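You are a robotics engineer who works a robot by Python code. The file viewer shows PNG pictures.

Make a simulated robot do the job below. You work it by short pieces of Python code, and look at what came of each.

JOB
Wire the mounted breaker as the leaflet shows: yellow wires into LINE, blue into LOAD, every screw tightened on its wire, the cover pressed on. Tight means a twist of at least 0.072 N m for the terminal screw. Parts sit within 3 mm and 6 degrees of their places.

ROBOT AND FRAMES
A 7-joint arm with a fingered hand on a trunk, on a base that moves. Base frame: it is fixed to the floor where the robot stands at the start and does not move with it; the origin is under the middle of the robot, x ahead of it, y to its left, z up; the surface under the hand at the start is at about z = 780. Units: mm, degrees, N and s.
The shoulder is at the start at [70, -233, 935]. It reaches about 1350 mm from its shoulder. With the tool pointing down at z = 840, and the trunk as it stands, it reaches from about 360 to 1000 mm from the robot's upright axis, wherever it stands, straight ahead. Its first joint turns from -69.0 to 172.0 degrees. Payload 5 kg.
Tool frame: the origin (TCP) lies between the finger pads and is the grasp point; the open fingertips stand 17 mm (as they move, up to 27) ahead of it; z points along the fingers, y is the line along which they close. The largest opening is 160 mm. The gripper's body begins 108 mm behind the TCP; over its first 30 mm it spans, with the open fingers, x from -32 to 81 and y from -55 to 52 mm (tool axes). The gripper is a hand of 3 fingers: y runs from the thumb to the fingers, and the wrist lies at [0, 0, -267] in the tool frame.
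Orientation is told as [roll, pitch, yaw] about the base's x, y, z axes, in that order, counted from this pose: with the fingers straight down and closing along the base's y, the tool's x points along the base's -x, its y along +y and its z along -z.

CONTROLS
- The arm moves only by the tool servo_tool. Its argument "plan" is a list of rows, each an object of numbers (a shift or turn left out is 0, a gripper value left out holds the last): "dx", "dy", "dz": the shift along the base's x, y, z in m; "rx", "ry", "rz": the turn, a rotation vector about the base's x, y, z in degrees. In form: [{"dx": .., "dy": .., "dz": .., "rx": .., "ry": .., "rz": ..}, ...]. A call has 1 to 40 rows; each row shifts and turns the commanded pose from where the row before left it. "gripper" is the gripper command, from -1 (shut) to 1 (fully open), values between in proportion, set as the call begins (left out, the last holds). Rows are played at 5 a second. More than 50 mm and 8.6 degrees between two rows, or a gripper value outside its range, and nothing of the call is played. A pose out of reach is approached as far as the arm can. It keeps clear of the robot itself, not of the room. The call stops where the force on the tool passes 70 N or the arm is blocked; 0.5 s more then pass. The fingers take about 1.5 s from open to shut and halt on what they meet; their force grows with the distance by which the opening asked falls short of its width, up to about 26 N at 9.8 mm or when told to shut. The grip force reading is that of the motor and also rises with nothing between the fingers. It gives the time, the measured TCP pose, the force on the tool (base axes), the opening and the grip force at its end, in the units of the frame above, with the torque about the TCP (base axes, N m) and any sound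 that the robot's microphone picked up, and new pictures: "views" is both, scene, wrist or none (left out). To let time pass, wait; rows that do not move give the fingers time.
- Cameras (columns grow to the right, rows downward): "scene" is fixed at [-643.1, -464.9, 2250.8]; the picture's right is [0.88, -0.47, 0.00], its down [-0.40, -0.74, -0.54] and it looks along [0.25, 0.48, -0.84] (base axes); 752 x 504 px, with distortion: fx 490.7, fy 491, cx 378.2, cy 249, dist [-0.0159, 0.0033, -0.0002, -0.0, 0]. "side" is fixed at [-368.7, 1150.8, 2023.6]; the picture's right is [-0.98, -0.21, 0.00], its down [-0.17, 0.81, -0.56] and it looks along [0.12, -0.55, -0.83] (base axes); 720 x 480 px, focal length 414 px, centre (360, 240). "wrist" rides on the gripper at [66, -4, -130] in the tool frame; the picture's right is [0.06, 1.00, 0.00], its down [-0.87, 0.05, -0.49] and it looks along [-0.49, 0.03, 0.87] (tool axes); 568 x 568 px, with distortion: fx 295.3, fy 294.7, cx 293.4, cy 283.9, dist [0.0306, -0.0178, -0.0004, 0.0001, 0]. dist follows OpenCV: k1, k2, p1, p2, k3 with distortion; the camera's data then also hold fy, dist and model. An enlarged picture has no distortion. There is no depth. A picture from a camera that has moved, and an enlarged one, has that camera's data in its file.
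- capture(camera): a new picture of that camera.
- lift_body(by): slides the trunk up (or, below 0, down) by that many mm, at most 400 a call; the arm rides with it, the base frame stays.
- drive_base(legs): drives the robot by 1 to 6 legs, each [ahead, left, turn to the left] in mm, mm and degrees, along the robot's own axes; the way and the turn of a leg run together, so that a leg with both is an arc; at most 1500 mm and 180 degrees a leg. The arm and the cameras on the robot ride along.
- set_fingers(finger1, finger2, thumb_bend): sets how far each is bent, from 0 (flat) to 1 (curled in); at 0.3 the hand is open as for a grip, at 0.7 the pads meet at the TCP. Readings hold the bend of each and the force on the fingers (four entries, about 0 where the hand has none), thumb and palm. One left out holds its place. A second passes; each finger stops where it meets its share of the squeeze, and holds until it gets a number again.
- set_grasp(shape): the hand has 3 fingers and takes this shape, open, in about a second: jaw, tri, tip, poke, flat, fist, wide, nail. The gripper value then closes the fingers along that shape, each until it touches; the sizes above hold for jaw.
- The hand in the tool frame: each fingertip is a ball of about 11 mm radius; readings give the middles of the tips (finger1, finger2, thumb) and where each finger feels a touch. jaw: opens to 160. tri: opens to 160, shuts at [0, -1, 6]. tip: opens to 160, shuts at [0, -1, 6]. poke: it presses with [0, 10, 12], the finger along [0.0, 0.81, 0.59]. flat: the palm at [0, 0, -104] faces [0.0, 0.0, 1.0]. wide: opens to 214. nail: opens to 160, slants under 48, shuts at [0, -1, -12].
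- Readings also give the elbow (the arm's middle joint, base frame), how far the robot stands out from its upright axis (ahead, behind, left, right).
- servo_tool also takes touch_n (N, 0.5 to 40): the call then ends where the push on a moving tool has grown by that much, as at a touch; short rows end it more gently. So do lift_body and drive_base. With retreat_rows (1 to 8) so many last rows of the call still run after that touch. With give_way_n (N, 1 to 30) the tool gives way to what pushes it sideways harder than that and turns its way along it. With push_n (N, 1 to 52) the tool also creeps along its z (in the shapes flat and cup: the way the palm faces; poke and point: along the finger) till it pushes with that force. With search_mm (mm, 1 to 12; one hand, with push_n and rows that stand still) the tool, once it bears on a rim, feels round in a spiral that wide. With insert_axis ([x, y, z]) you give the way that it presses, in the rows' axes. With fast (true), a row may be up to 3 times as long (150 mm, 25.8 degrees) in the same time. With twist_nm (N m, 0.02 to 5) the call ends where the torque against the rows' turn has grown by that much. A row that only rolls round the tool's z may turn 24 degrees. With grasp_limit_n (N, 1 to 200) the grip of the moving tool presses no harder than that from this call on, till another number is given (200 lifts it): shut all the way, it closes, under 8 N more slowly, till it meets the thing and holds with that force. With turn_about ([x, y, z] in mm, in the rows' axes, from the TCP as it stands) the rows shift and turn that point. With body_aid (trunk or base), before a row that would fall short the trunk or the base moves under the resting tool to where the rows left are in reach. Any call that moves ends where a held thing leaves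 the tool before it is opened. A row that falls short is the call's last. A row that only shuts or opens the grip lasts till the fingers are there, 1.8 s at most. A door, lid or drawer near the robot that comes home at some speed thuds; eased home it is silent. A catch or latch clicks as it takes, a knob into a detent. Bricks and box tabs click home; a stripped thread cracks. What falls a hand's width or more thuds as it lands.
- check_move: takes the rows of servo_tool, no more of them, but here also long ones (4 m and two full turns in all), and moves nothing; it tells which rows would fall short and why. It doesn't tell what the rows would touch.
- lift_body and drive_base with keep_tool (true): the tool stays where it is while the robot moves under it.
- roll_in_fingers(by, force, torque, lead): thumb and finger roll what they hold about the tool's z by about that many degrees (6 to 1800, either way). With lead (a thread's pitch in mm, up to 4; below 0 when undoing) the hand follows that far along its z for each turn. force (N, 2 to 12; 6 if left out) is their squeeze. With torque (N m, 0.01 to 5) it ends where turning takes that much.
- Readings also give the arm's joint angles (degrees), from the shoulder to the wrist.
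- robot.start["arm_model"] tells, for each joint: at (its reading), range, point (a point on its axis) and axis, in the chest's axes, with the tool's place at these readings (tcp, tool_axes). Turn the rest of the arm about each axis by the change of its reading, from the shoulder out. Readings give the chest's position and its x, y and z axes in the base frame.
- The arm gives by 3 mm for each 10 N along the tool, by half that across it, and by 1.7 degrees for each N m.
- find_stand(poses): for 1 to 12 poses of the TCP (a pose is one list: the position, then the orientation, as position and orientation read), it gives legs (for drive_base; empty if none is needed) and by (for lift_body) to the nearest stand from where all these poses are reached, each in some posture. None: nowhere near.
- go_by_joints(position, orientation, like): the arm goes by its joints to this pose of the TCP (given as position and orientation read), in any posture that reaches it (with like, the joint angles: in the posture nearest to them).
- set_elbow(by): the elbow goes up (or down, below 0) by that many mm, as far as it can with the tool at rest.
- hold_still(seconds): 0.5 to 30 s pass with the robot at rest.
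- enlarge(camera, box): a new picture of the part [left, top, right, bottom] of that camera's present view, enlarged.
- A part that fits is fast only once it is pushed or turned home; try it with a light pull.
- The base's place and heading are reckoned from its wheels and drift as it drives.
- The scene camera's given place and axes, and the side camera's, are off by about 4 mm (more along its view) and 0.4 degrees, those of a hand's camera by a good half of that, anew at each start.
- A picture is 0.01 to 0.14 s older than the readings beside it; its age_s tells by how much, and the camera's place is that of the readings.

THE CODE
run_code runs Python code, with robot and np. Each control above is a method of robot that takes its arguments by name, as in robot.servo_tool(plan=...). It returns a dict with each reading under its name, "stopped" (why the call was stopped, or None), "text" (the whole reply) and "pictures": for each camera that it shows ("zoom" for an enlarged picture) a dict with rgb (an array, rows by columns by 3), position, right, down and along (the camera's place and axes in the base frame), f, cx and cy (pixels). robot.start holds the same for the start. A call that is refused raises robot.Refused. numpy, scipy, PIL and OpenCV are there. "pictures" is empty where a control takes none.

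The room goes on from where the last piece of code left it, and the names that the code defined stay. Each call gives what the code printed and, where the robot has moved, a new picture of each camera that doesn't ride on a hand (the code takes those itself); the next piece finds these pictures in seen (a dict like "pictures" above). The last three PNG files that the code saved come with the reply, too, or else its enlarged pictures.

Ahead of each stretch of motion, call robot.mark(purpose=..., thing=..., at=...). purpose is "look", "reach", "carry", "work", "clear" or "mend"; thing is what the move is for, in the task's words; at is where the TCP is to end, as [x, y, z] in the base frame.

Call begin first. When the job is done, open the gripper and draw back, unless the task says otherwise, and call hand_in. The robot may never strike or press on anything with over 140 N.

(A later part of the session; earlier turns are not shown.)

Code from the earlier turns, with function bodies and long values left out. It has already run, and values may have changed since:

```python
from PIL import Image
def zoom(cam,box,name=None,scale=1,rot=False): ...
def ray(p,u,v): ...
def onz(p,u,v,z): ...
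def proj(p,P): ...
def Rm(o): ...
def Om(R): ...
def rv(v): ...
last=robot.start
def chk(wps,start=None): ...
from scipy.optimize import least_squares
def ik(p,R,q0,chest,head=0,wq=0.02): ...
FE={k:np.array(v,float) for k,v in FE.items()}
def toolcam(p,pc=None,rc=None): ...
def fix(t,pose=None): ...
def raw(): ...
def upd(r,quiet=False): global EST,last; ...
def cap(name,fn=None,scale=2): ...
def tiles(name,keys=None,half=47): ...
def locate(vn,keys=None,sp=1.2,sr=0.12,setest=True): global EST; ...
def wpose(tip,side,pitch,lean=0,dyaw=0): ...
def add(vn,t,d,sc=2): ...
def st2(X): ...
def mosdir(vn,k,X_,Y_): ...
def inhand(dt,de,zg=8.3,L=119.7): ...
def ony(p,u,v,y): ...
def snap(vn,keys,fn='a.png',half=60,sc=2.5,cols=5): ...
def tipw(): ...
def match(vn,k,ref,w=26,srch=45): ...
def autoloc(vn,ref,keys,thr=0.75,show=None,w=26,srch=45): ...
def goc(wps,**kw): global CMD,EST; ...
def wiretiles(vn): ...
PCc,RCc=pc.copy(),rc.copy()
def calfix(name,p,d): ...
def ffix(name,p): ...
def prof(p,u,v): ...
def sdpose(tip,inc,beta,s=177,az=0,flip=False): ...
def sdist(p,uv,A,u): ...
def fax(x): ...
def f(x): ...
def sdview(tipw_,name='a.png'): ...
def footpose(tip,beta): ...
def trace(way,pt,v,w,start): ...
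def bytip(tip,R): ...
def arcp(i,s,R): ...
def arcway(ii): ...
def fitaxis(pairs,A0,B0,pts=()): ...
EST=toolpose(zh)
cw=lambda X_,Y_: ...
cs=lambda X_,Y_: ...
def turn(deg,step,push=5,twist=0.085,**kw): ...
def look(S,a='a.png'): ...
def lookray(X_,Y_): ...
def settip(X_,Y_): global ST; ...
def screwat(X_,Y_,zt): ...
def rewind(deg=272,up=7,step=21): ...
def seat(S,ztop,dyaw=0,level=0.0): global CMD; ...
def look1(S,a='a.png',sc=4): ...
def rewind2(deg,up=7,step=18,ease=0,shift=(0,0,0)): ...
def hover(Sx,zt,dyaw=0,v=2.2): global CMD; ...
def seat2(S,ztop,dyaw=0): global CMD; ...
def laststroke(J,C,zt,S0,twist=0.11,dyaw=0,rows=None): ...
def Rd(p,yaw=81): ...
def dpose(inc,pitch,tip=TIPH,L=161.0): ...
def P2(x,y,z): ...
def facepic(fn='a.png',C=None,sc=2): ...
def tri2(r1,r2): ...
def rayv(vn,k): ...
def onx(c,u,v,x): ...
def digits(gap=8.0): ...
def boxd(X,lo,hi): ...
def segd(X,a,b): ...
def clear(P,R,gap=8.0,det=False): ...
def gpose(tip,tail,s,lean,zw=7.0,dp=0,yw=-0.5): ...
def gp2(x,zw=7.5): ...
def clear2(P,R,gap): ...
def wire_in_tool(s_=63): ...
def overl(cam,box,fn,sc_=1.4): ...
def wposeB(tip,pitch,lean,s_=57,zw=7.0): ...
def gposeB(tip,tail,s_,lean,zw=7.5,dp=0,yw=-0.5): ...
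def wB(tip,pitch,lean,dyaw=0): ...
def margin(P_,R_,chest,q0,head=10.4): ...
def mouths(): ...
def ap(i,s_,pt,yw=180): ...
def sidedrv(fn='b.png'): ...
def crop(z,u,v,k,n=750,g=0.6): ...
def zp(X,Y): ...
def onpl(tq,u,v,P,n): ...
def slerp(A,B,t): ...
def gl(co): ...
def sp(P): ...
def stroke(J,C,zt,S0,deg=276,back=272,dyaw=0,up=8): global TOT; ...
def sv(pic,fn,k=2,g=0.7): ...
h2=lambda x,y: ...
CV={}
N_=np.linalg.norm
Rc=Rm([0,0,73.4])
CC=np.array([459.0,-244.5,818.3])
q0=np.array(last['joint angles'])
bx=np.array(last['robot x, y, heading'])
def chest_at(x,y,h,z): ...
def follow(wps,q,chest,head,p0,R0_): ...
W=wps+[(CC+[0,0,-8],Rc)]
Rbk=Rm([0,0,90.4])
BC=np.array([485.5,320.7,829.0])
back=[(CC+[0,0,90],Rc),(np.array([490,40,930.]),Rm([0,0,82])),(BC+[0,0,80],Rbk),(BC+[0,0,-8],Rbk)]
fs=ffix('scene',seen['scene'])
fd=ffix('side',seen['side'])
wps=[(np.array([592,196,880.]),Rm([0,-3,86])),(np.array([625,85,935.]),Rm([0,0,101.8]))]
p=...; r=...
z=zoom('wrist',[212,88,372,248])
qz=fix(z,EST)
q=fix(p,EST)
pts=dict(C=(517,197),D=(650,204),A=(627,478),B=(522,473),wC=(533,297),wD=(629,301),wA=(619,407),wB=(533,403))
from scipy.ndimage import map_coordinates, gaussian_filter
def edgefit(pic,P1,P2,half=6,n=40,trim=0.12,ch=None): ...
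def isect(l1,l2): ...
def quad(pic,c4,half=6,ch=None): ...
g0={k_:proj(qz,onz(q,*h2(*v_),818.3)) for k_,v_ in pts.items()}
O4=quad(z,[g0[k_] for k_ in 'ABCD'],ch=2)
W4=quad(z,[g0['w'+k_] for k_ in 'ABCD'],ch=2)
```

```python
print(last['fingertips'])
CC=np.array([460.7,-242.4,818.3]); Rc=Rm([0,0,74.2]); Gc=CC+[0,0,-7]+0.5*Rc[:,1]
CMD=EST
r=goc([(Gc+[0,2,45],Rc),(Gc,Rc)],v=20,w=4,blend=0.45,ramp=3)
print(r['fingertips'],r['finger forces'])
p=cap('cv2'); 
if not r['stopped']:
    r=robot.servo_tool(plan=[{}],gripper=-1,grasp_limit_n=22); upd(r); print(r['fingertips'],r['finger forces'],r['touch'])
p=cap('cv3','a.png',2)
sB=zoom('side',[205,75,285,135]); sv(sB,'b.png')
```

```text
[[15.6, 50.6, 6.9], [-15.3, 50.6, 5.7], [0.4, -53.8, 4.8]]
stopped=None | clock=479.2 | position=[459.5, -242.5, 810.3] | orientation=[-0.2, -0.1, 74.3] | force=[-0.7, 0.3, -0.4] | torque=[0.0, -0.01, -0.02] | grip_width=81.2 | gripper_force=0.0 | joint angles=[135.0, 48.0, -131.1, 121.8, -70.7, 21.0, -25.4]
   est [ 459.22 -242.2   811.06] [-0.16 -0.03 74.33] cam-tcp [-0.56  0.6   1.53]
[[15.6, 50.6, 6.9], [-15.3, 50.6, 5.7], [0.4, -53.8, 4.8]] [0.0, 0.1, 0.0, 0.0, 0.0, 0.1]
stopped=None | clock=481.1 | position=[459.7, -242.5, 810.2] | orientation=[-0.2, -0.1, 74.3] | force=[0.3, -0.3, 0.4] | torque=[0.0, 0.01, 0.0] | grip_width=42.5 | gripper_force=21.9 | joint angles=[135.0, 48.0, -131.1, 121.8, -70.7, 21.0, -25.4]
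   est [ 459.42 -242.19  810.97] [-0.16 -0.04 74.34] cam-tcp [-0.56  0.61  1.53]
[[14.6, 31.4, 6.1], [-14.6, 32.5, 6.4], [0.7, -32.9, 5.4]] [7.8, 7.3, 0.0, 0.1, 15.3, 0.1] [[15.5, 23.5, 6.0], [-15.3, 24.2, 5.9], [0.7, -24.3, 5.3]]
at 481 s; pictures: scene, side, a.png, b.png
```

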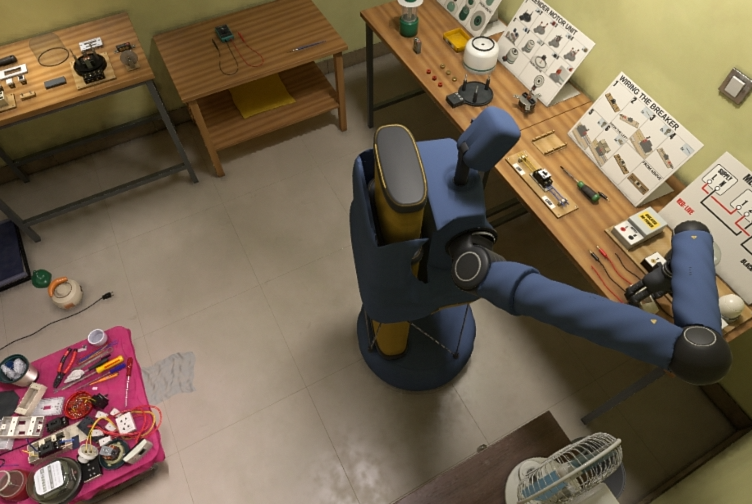

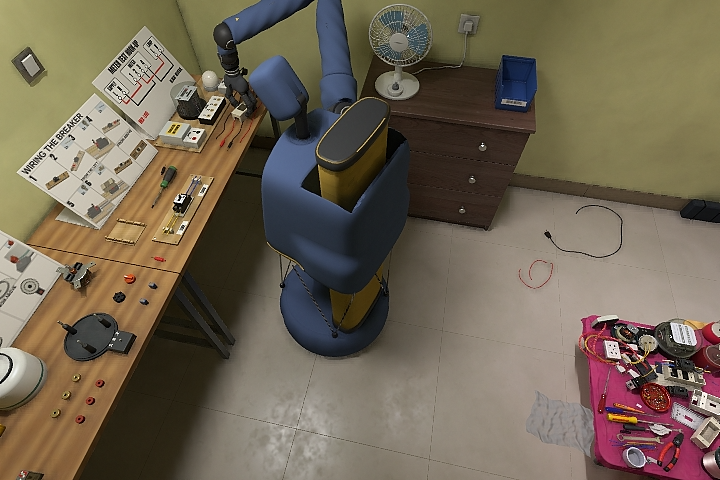

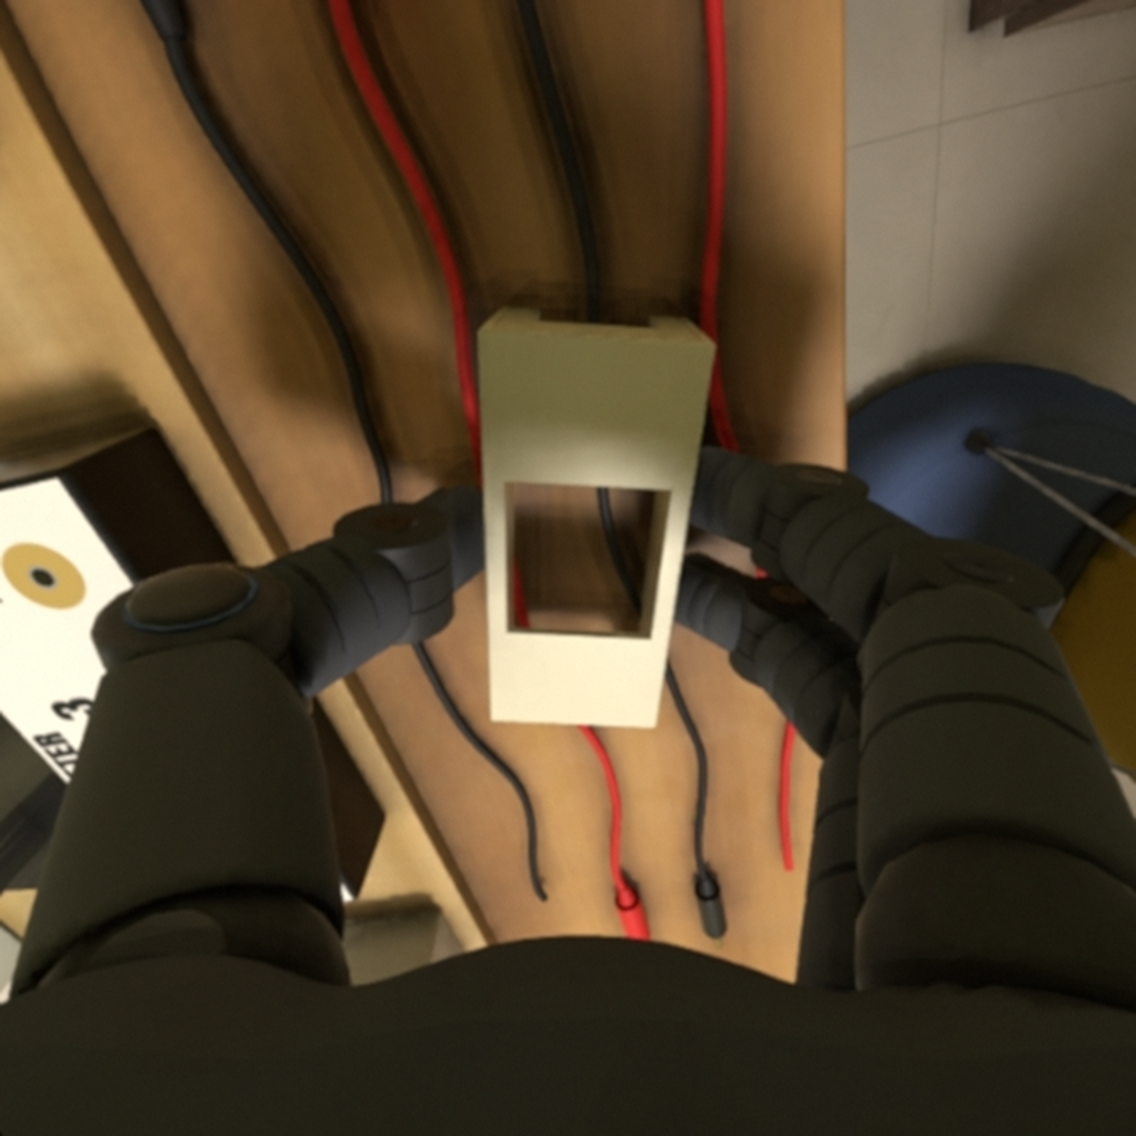

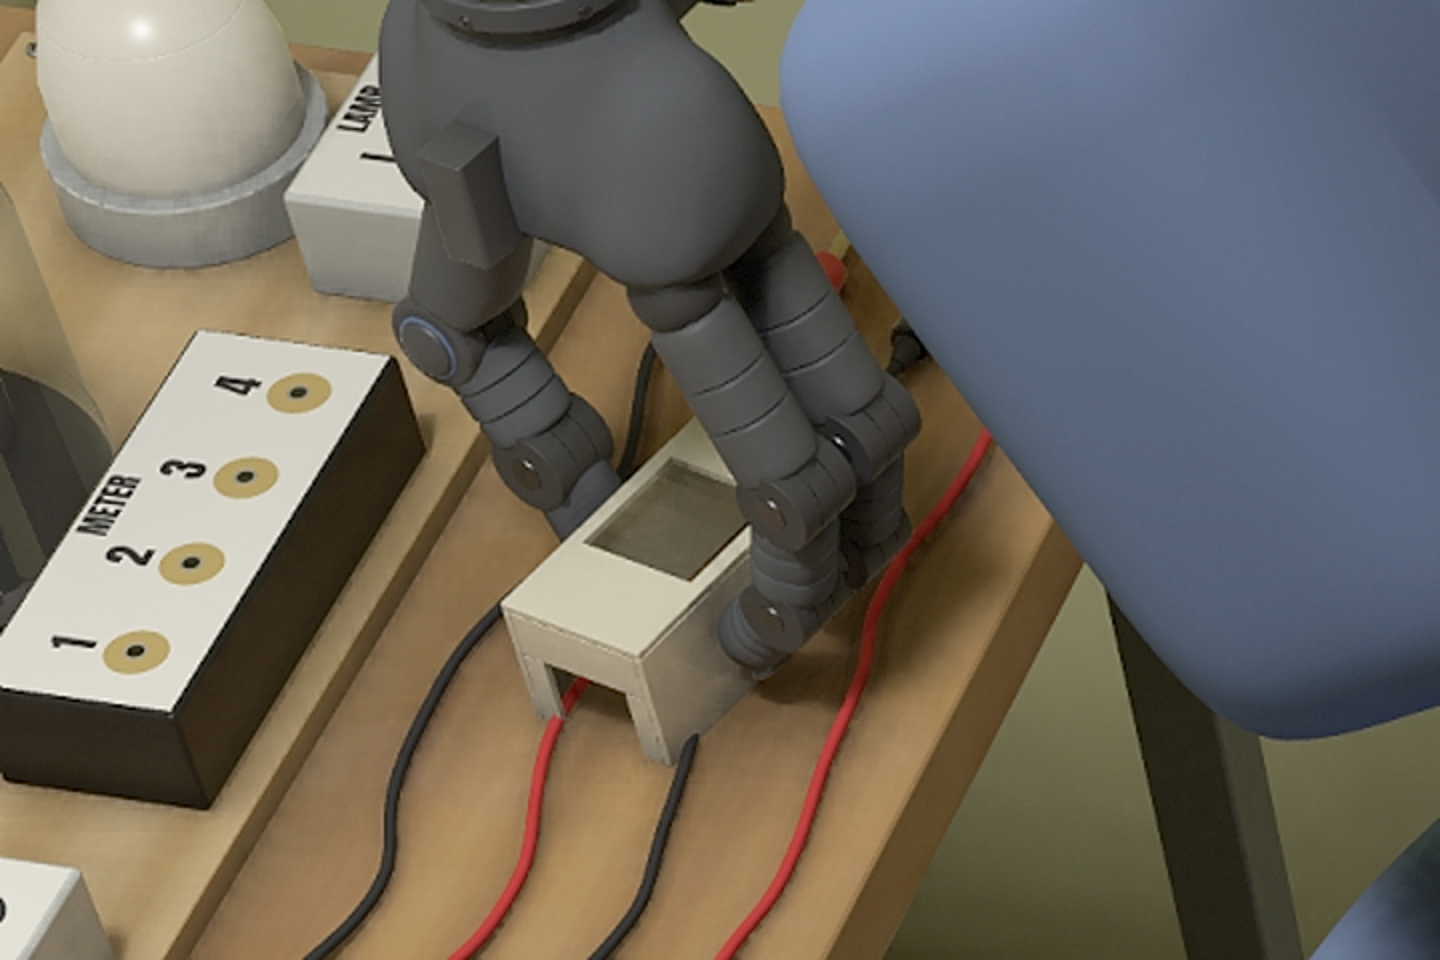

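```python
def covershot(box=(186,150,412,376)):
    z=zoom('wrist',box); z['tcp']=raw(); return z
z=covershot(); qz=fix(z,EST); q=fix(p,EST); sv(z,'a.png',2,0.9)
pts=dict(C=(479,330),D=(715,344),A=(656,727),B=(491,720),wC=(505,482),wD=(672,490),wA=(650,639),wB=(508,631))
g0={k_:proj(qz,onz(q,*h2(*v_),818.3)) for k_,v_ in pts.items()}
O4b=quad(z,[g0[k_] for k_ in 'ABCD'],half=5,ch=0); W4b=quad(z,[g0['w'+k_] for k_ in 'ABCD'],half=5,ch=0)
print(O4b,W4b,[g0[k_] for k_ in 'ABCD'])
for zt in (817.3,818.3,819.3):
    O3b=np.array([onz(qz,*a_,zt) for a_ in O4b]); W3b=np.array([onz(qz,*a_,zt) for a_ in W4b])
    print(zt,[round(float(N_(O3b[i]-O3b[(i+1)%4])),2) for i in range(4)],[round(float(N_(W3b[i]-W3b[(i+1)%4])),2) for i in range(4)])
    la=O3b[0]+O3b[1]-O3b[2]-O3b[3]; print(O3b.mean(0),W3b.mean(0),np.degrees(np.arctan2(la[1],la[0])))
print({k_:np.round(v_,1) for k_,v_ in FE.items()})
```

```text
[[355.46 536.76]
 [150.02 528.17]
 [132.07  37.31]
 [431.43  54.05]] [[350.3  425.72]
 [168.72 417.28]
 [165.44 225.89]
 [376.34 237.71]] [array([356.27, 535.97]), array([148.83, 527.13]), array([134.16,  36.8 ]), array([429.94,  54.36])]
817.3 [47.93, 107.0, 48.6, 107.01] [38.53, 42.99, 38.76, 42.83]
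[ 460.56 -239.96  817.3 ] [ 460.59 -239.81  817.3 ] 74.71654933232155
818.3 [47.55, 106.16, 48.23, 106.18] [38.22, 42.65, 38.46, 42.5]
[ 460.43 -240.51  818.3 ] [ 460.46 -240.36  818.3 ] 74.71654933232155
819.3 [47.18, 105.33, 47.85, 105.34] [37.92, 42.32, 38.15, 42.17]
[ 460.3  -241.05  819.3 ] [ 460.33 -240.91  819.3 ] 74.71654933232155
{'F1': array([525.8, 477. , 792.2]), 'F2': array([443.8, 476.7, 792.2]), 'F3': array([527.2, 164.4, 792.2]), 'F4': array([445.1, 164.3, 792.2]), 'SLf': array([494.3, 350. , 825.5]), 'SLn': array([476.4, 349.8, 825.7]), 'SDf': array([494.7, 291.6, 825.7]), 'SDn': array([476.7, 291.5, 825.7]), 'LAf': array([502. , 339.5, 838.4]), 'LBf': array([502.2, 302.3, 838.4]), 'LAn': array([468.9, 339.4, 838.5]), 'LBn': array([469.5, 301. , 843. ]), 'CL': array([489., 444., 818.]), 'CD': array([489., 196., 818.]), 'y1t': array([599.6, 537.5, 796.6]), 'y1e': array([600.3, 417.4, 796.5]), 'b1t': array([629.8, 537.7, 796.6]), 'b1e': array([630.6, 417.7, 796.4]), 'y2t': array([659.3, 537.6, 796.6]), 'y2e': array([660.1, 417.8, 796.6]), 'b2t': array([689.6, 538. , 796.5]), 'b2e': array([690.3, 418.1, 796.4]), 'sdt': array([611. , 347.6, 782.5]), 'sdn': array([594. , 249.5, 790.8]), 'Hn': array([476.3, 357.8, 808.9]), 'Hf': array([494.3, 357.9, 808.9]), 'PLf': array([505.7, 369.5, 797.5]), 'PLn': array([465.3, 369.1, 797.3]), 'CLn': array([476.3, 442.6, 808.6]), 'CLf': array([494.4, 442.7, 808.6]), 'HfF': array([498.1, 357.9, 805. ]), 'HfN': array([490.5, 357.9, 805. ]), 'HnF': array([480. , 357.8, 804.9]), 'HnN': array([472.6, 357.8, 805. ]), 'BbF': array([503.2, 357.8, 798.4]), 'BbN': array([467.5, 357.7, 798.4]), 'BtF': array([503. , 357.8, 821.9]), 'BtN': array([468.2, 357.7, 822. ]), 'wtip': array([494.6, 297.4, 808.5]), 'wtail': array([495.1, 178.7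, 823.9]), 'CDn': array([476.9, 198.5, 808.4]), 'CDf': array([495. , 198.5, 808.4]), 'Dn': array([476.7, 283.6, 808.9]), 'Df': array([494.6, 283.6, 808.9]), 'DbF': array([503.6, 284.5, 797.5]), 'DbN': array([467.7, 284.3, 797.5]), 'DtF': array([503.4, 284.2, 822. ]), 'DtN': array([467.9, 283.8, 822. ]), 'te': array([477. , 176.8, 808.4]), 'ft': array([521.7, 282. , 791.6]), 'fe': array([465.5, 181.1, 821.3]), 'rt': array([630. , 529.3, 796.5]), 're': array([630.6, 409.6, 796.5])}
at 481 s; pictures: a.png
```

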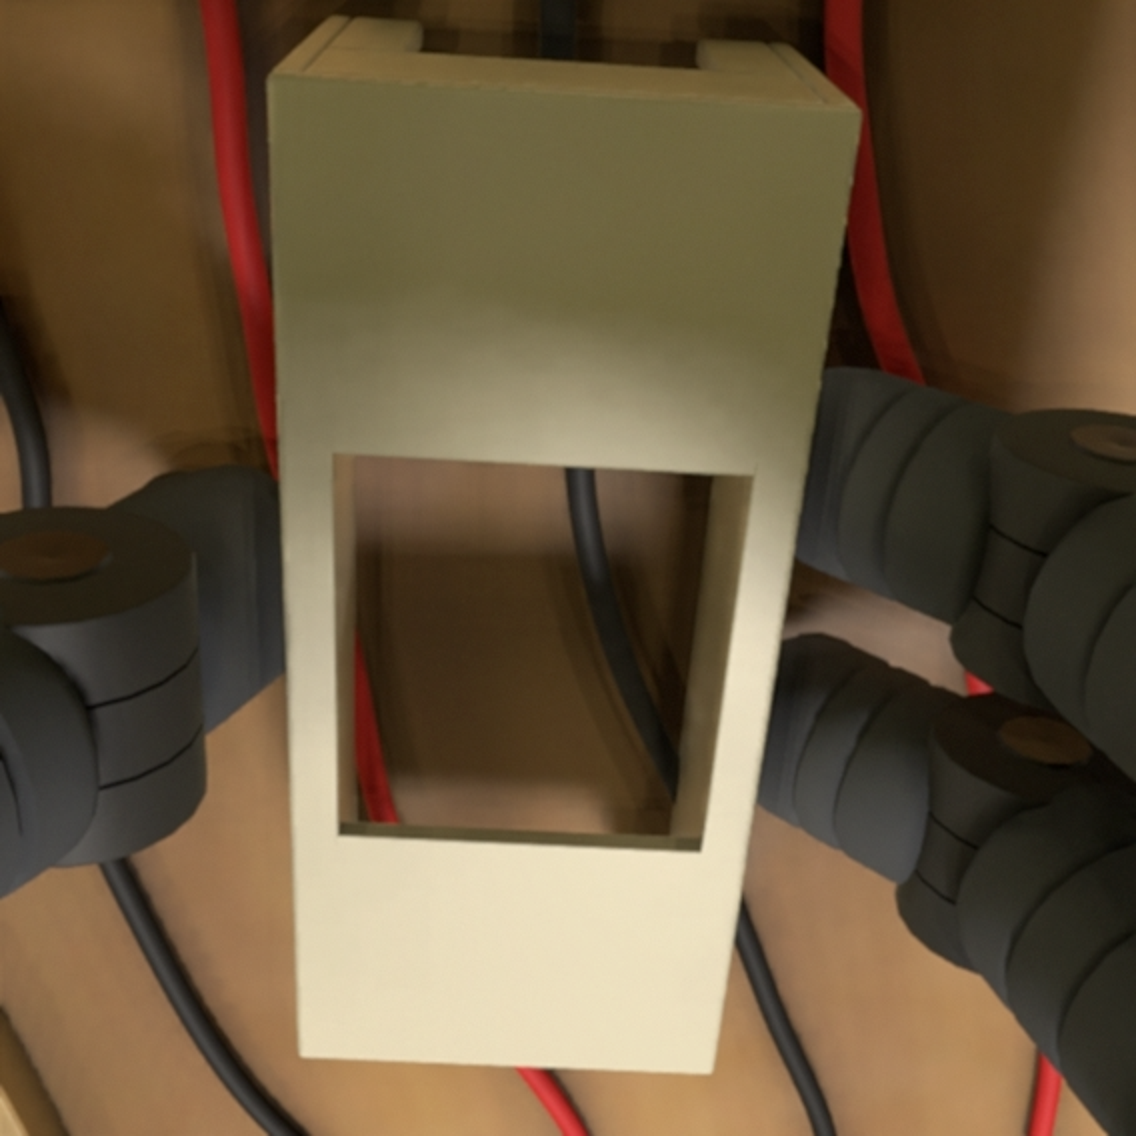

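```python
CL,CW,WL,WW=103.4,46.7,41.4,37.2
# cover frame: x along the long axis toward the camera end, y toward the fingers, z down; origin in the middle of its top
MO=np.array([[-CL/2,CW/2,0],[-CL/2,-CW/2,0],[CL/2,-CW/2,0],[CL/2,CW/2,0]]); MW=np.array([[-WL/2,WW/2,0],[-WL/2,-WW/2,0],[WL/2,-WW/2,0],[WL/2,WW/2,0]])
def coverfit(z,O4,W4,x0,level=None):
    tq=toolcam(z,PCc,RCc); P=np.r_[MO,MW]; U=np.r_[O4,W4]
    def f(x):
        R=rv(x[3:]); e=np.array([proj(tq,x[:3]+R@m) for m in P])-U
        return np.r_[e.ravel(),(x[3:5]-x0[3:5])*(level or 0)]
    s=least_squares(f,x0); return s.x,np.sqrt(np.mean(s.fun[:16]**2))
XC,e_=coverfit(z,O4b,W4b,np.array([0,0,-10.,0,0,0])); print(XC,e_, 'world',EST[0]+EST[1]@XC[:3],Om(EST[1]@rv(XC[3:])))
tq=toolcam(z,PCc,RCc)
for H_ in (37,39,41,43): print(H_,[(proj(tq,XC[:3]+rv(XC[3:])@np.array([CL/2,s_*CW/2,H_]))*2+.5).round(0) for s_ in(-1,1)])
def bycover(topc,Rw): 
    R=Rw@rv(XC[3:]).T; return np.array(topc,float)-R@XC[:3],R
Rbk=Rm([0,0,90.36]); BC=np.array([485.5,320.7,0])
wps=[(EST[0]+[0,2,70],EST[1]),bycover([488,40,915],Rm([0,0,83])),bycover(BC+[0,-25,908],Rbk),bycover(BC+[0,0,902],Rbk)]
r=chk(wps+[bycover(BC+[0,0,828],Rbk)],EST)
Image.new('RGB',(8,8)).save('a.png')
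```

```text
[  0.05  -0.61 -11.07  -0.02   0.41  -0.4 ] 0.4189470880363533 world [ 459.96 -242.41  822.04] [-0.14  0.37 74.73]
37 [array([325.,  17.]), array([794.,  46.])]
39 [array([328.,  15.]), array([792.,  43.])]
41 [array([330.,  13.]), array([789.,  40.])]
43 [array([333.,  10.]), array([786.,  38.])]
every row is in reach
fingertips at the last pose, as now bent (base frame): [[455.0, 305.0, 811.0], [454.0, 335.0, 811.0], [519.0, 320.0, 812.0]]
at 481 s; pictures: scene, side, a.png
```

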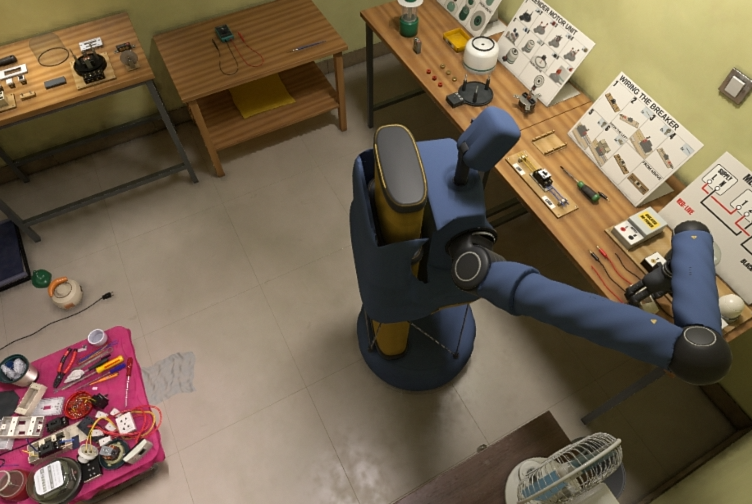

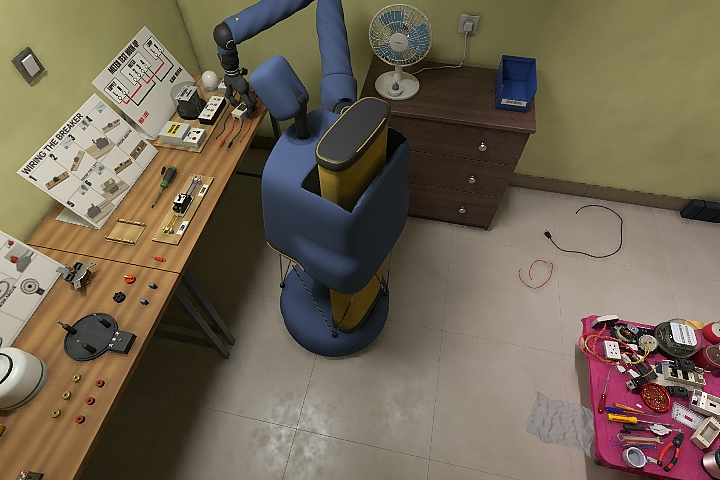

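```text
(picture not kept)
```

```python
CH=41.0
robot.mark(purpose='carry',thing='cover onto the breaker',at=[float(v) for v in bycover(BC+[0,0,831.5],Rbk)[0]])
CMD=EST
r=goc(wps,v=32,w=5,blend=0.45,ramp=4)
print(r['fingertips'],r['finger forces'],r['force'])
p=cap('cv4','a.png',2)
z=covershot(); sv(z,'b.png',2,0.8)
sB=zoom('side',[145,160,215,225]); sv(sB,'c.png')
```

```text
stopped=None | clock=486.2 | position=[487.1, 321.1, 891.2] | orientation=[-0.1, -0.6, 89.8] | force=[0.1, 0.3, 0.0] | torque=[-0.02, -0.01, 0.04] | grip_width=42.1 | gripper_force=22.1 | joint angles=[131.5, -0.4, -101.3, 113.7, -60.6, 32.9, 10.9]
   est [486.43 321.11 890.81] [ 0.1  -0.53 89.75] cam-tcp [-1.33  0.01 -0.78]
[[14.6, 31.4, 6.1], [-14.6, 32.5, 6.4], [-0.3, -32.3, 4.3]] [10.3, 9.8, 0.1, 0.0, 20.0, 0.0] [0.1, 0.3, 0.0]
at 486 s; pictures: scene, side, a.png, b.png, c.png
```

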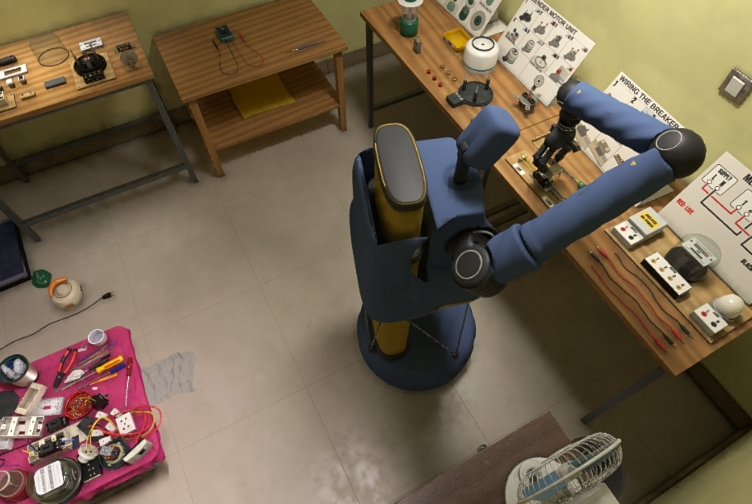

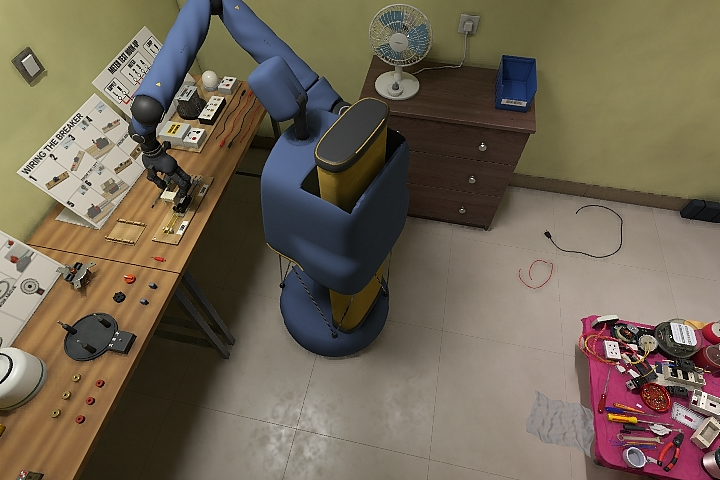

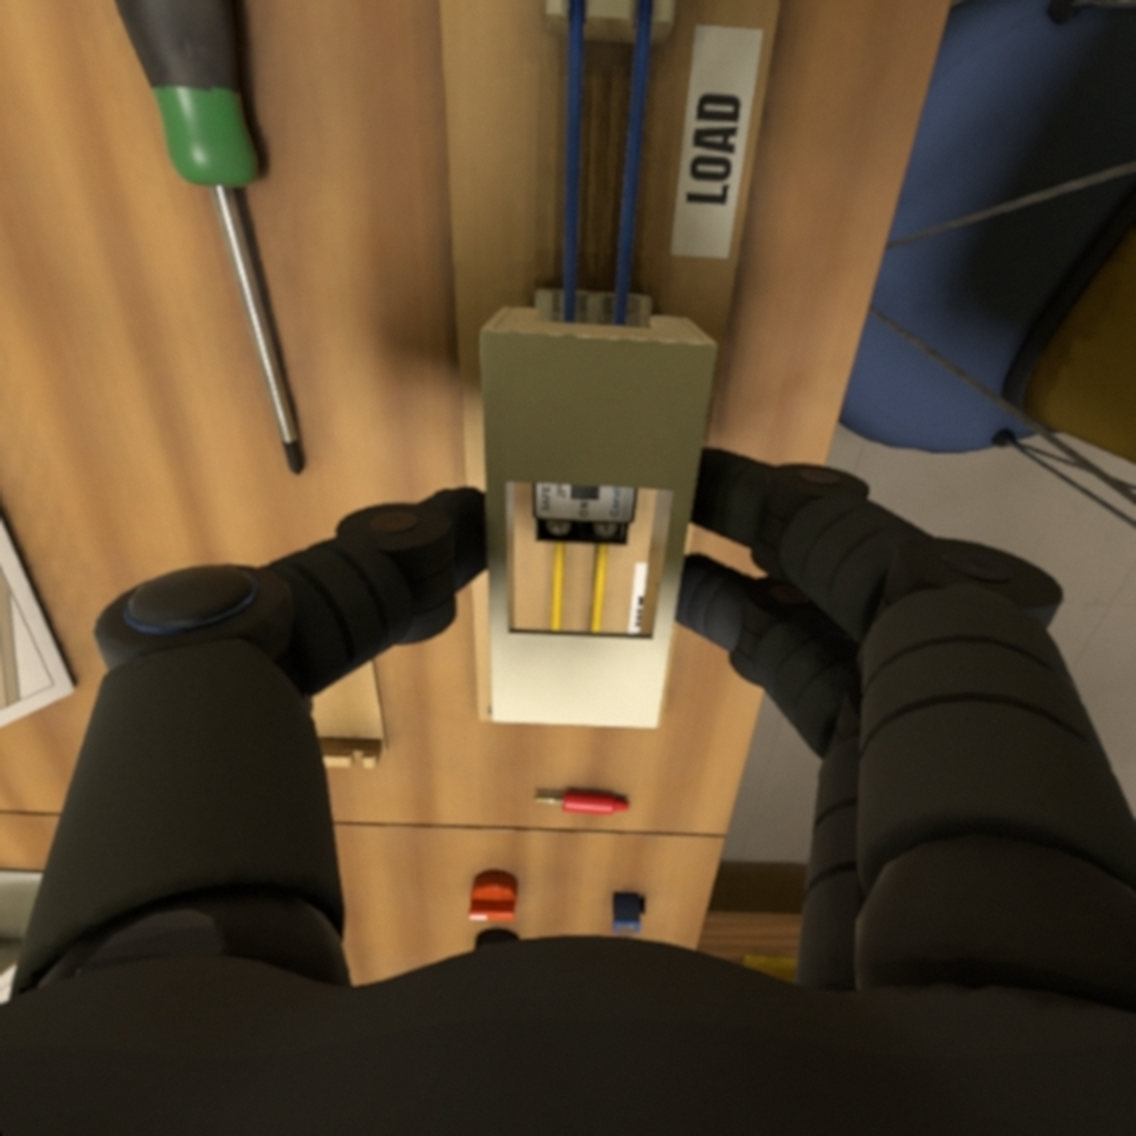

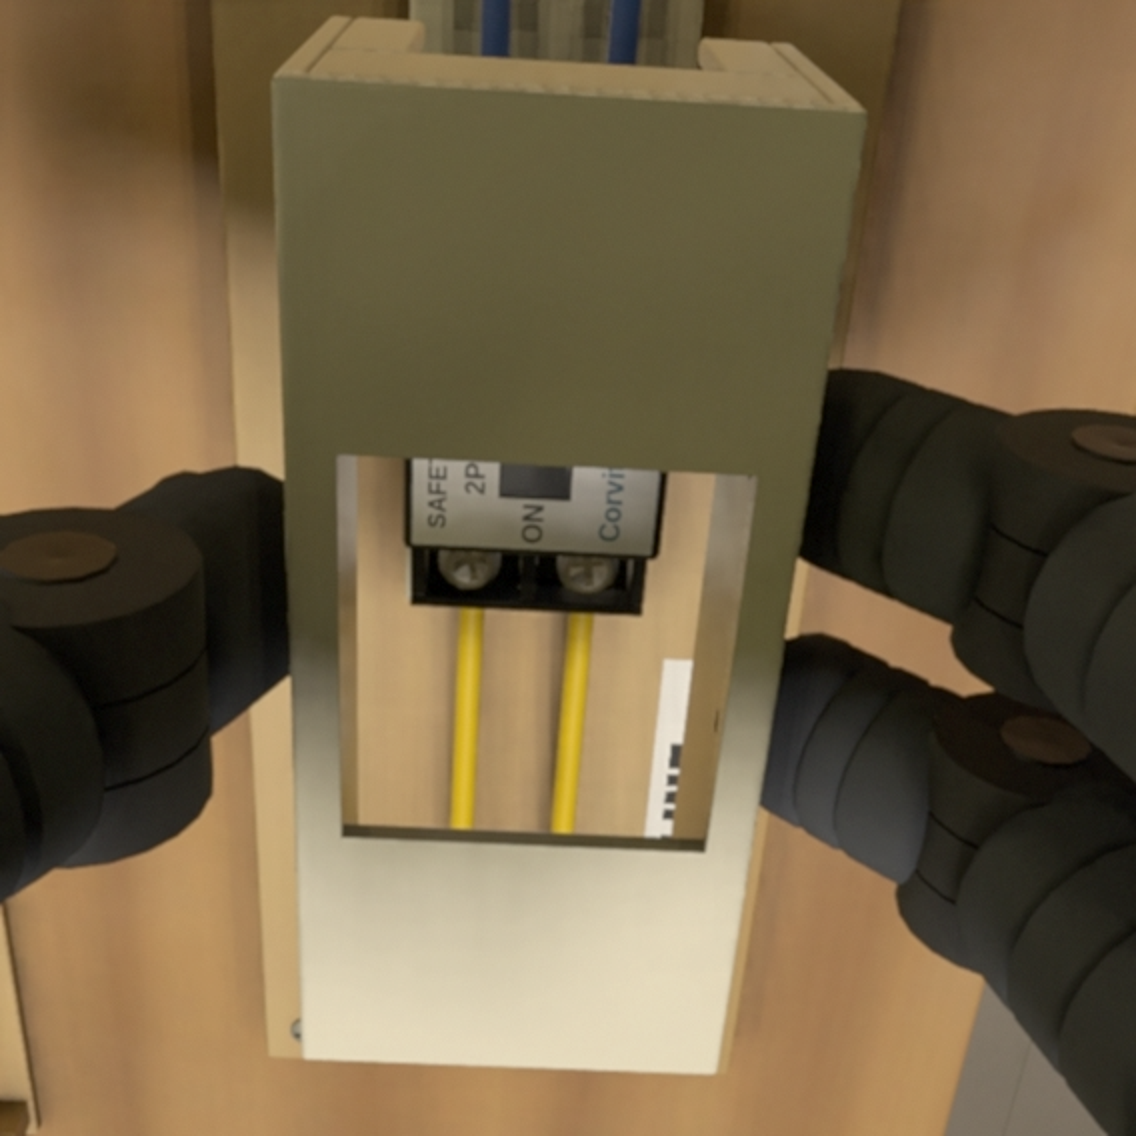

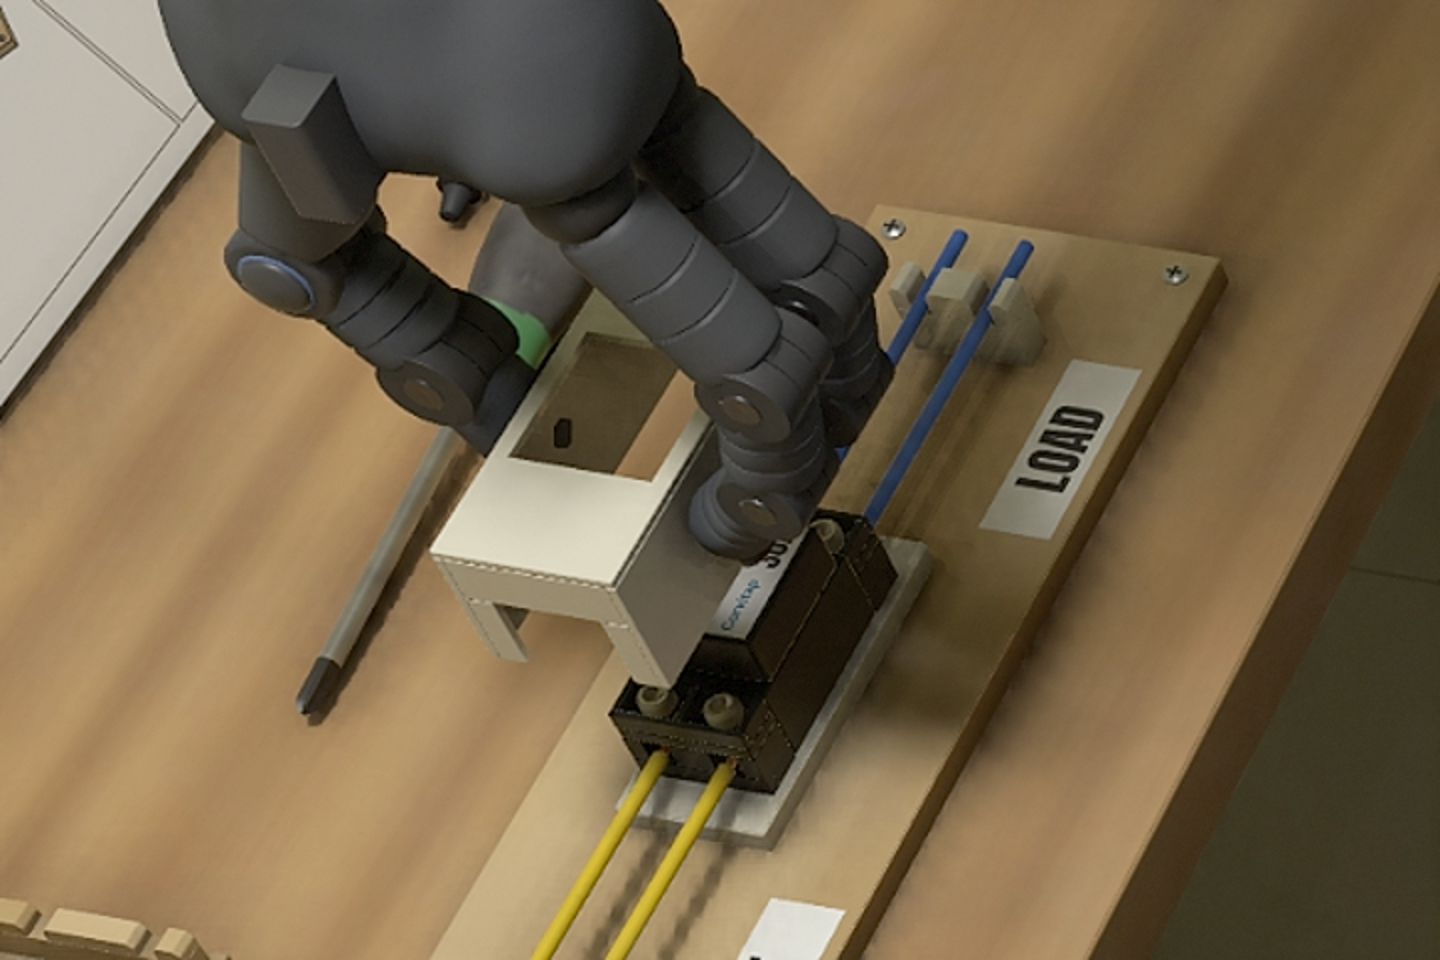

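```python
O4c=quad(z,O4b,half=5,ch=0); W4c=quad(z,W4b,half=4,ch=0); print((O4c-O4b).round(1),(W4c-W4b).round(1))
z2=zoom('wrist',[250,125,345,220]); z2['tcp']=raw(); sv(z2,'a.png',2,0.6)
z3=zoom('wrist',[245,230,340,325]); z3['tcp']=raw(); sv(z3,'b.png',2,0.6)
```

```text
[[1.6 0.1]
 [0.9 0.9]
 [3.1 0.4]
 [2.4 1.8]] [[ 2.3  0. ]
 [ 1.1  0.8]
 [ 2.6  1. ]
 [ 2.  -0. ]]
at 486 s; pictures: a.png, b.png
```

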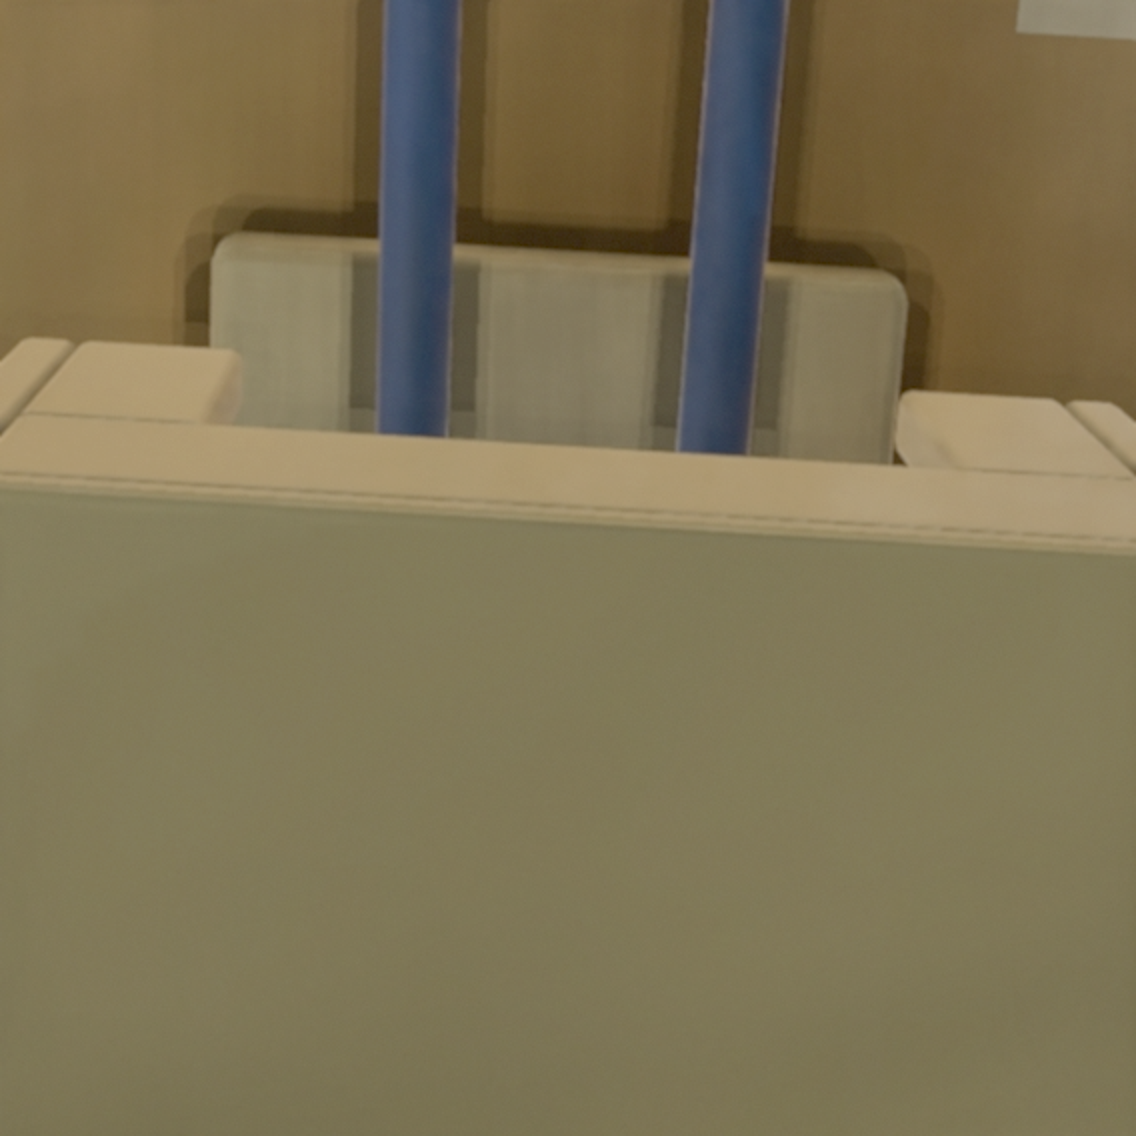

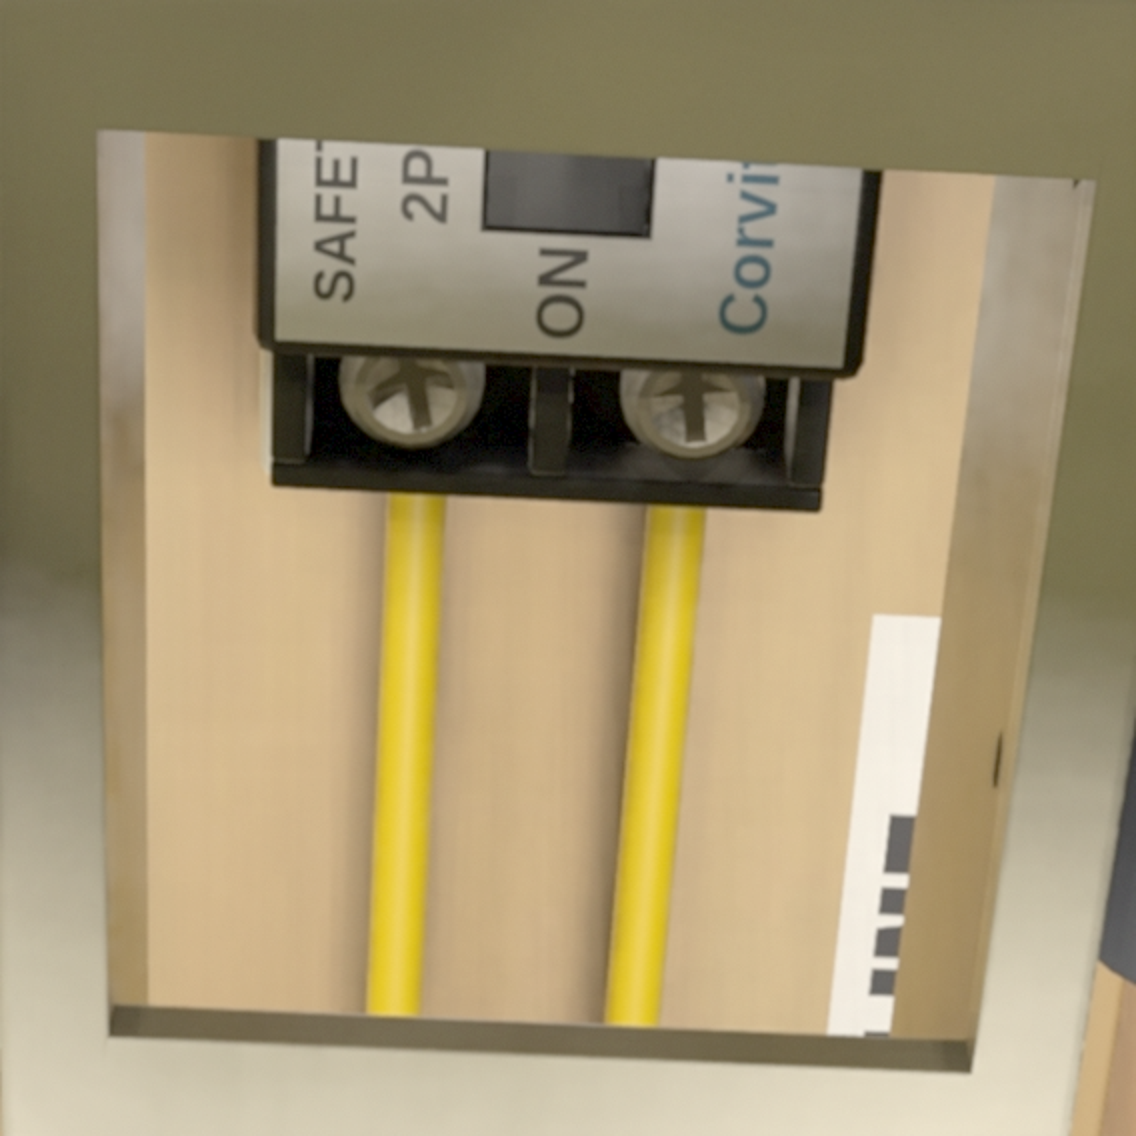

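```python
XC,e_=coverfit(z,O4c,W4c,XC); print(XC,e_); ctop=EST[0]+EST[1]@XC[:3]; print('cover top',ctop,Om(EST[1]@rv(XC[3:])))
q2=fix(z2,EST); q3=fix(z3,EST)
def pr_(nm,a,b): print(nm,a,b,'mid',(a+b)/2,'w',round(N_(a-b),2),'ang',round(np.degrees(np.arctan2(*(a-b)[[1,0]])),2)); return (a+b)/2
m1=pr_('plate LOAD end',onz(q2,*h2(211,232),796.5),onz(q2,*h2(910,272),796.5))
m2=pr_('label',onz(q3,*h2(275,341),838.5),onz(q3,*h2(841,368),838.5))
m3=pr_('term',onz(q3,*h2(272,486),822),onz(q3,*h2(821,511),822))
m3b=pr_('tall',onz(q3,*h2(255,351),838),onz(q3,*h2(861,380),838))
m4=pr_('wires y',onz(q3,*h2(394,1010),808.6),onz(q3,*h2(633,1020),808.6))
m5=pr_('wires b',onz(q2,*h2(422,5),808.6),onz(q2,*h2(748,5),808.6))
for a_,b_ in((m1,m3),(m1,m2),(m5,m4)): print(np.degrees(np.arctan2(*(b_-a_)[[1,0]])),N_((b_-a_)[:2]))
Image.new('RGB',(8,8)).save('a.png')
```

```text
[ -0.07  -0.22 -11.01   0.48   0.31  -0.29] 0.2959201981986408
cover top [486.67 321.07 901.82] [-0.38 -0.22 90.03]
plate LOAD end [507.18 271.02 796.5 ] [466.09 270.78 796.5 ] mid [486.63 270.9  796.5 ] w 41.09 ang 0.33
label [502.85 338.83 838.5 ] [469.85 338.65 838.5 ] mid [486.35 338.74 838.5 ] w 33.01 ang 0.31
term [504.01 357.04 822.  ] [468.36 356.8  822.  ] mid [486.19 356.92 822.  ] w 35.65 ang 0.38
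tall [504.04 339.78 838.  ] [468.55 339.6  838.  ] mid [486.29 339.69 838.  ] w 35.49 ang 0.29
wires y [495.12 408.1  808.6 ] [477.08 407.99 808.6 ] mid [486.1  408.05 808.6 ] w 18.04 ang 0.38
wires b [495.09 258.15 808.6 ] [477.56 257.13 808.6 ] mid [486.32 257.64 808.6 ] w 17.56 ang 3.31
90.29569626583084 86.02808488954902
90.23995179296125 67.8485684819988
90.08610435916884 150.40772321102727
at 486 s; pictures: a.png
```

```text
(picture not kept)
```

```python
BC=np.array([486.4,319.85,0]); Rbk=Rm([0,0,90.3]); XC[3:5]=0.5*(XC[3:5]+np.array([-0.02,0.41]))
CMD=EST
r=goc([bycover(BC+[0,0,885],Rbk),bycover(BC+[0,0,846.5],Rbk)],v=5,w=1,blend=0.4,ramp=2,touch_n=3)
print(r['finger forces'],r['force'],'top',EST[0]+EST[1]@XC[:3])
z=covershot(); sv(z,'a.png',2,0.8)
z3=zoom('wrist',[245,230,340,325]); z3['tcp']=raw(); sv(z3,'b.png',2,0.6)
sB=zoom('side',[150,170,210,225]); sv(sB,'c.png')
```

```text
stopped=None | clock=489.4 | position=[484.5, 318.0, 834.5] | orientation=[0.3, -0.4, 90.2] | force=[-0.5, -0.3, -0.9] | torque=[0.03, 0.0, 0.03] | grip_width=42.2 | gripper_force=21.9 | joint angles=[128.1, -1.8, -104.1, 115.2, -58.8, 28.0, 11.9]
   est [485.41 318.7  835.42] [ 0.27 -0.36 90.15] cam-tcp [1.82 1.4  1.83]
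[10.1, 10.1, 0.0, 0.1, 20.1, 0.0] [-0.5, -0.3, -0.9] top [485.68 318.7  846.43]
at 489 s; pictures: scene, side, a.png, b.png, c.png
```

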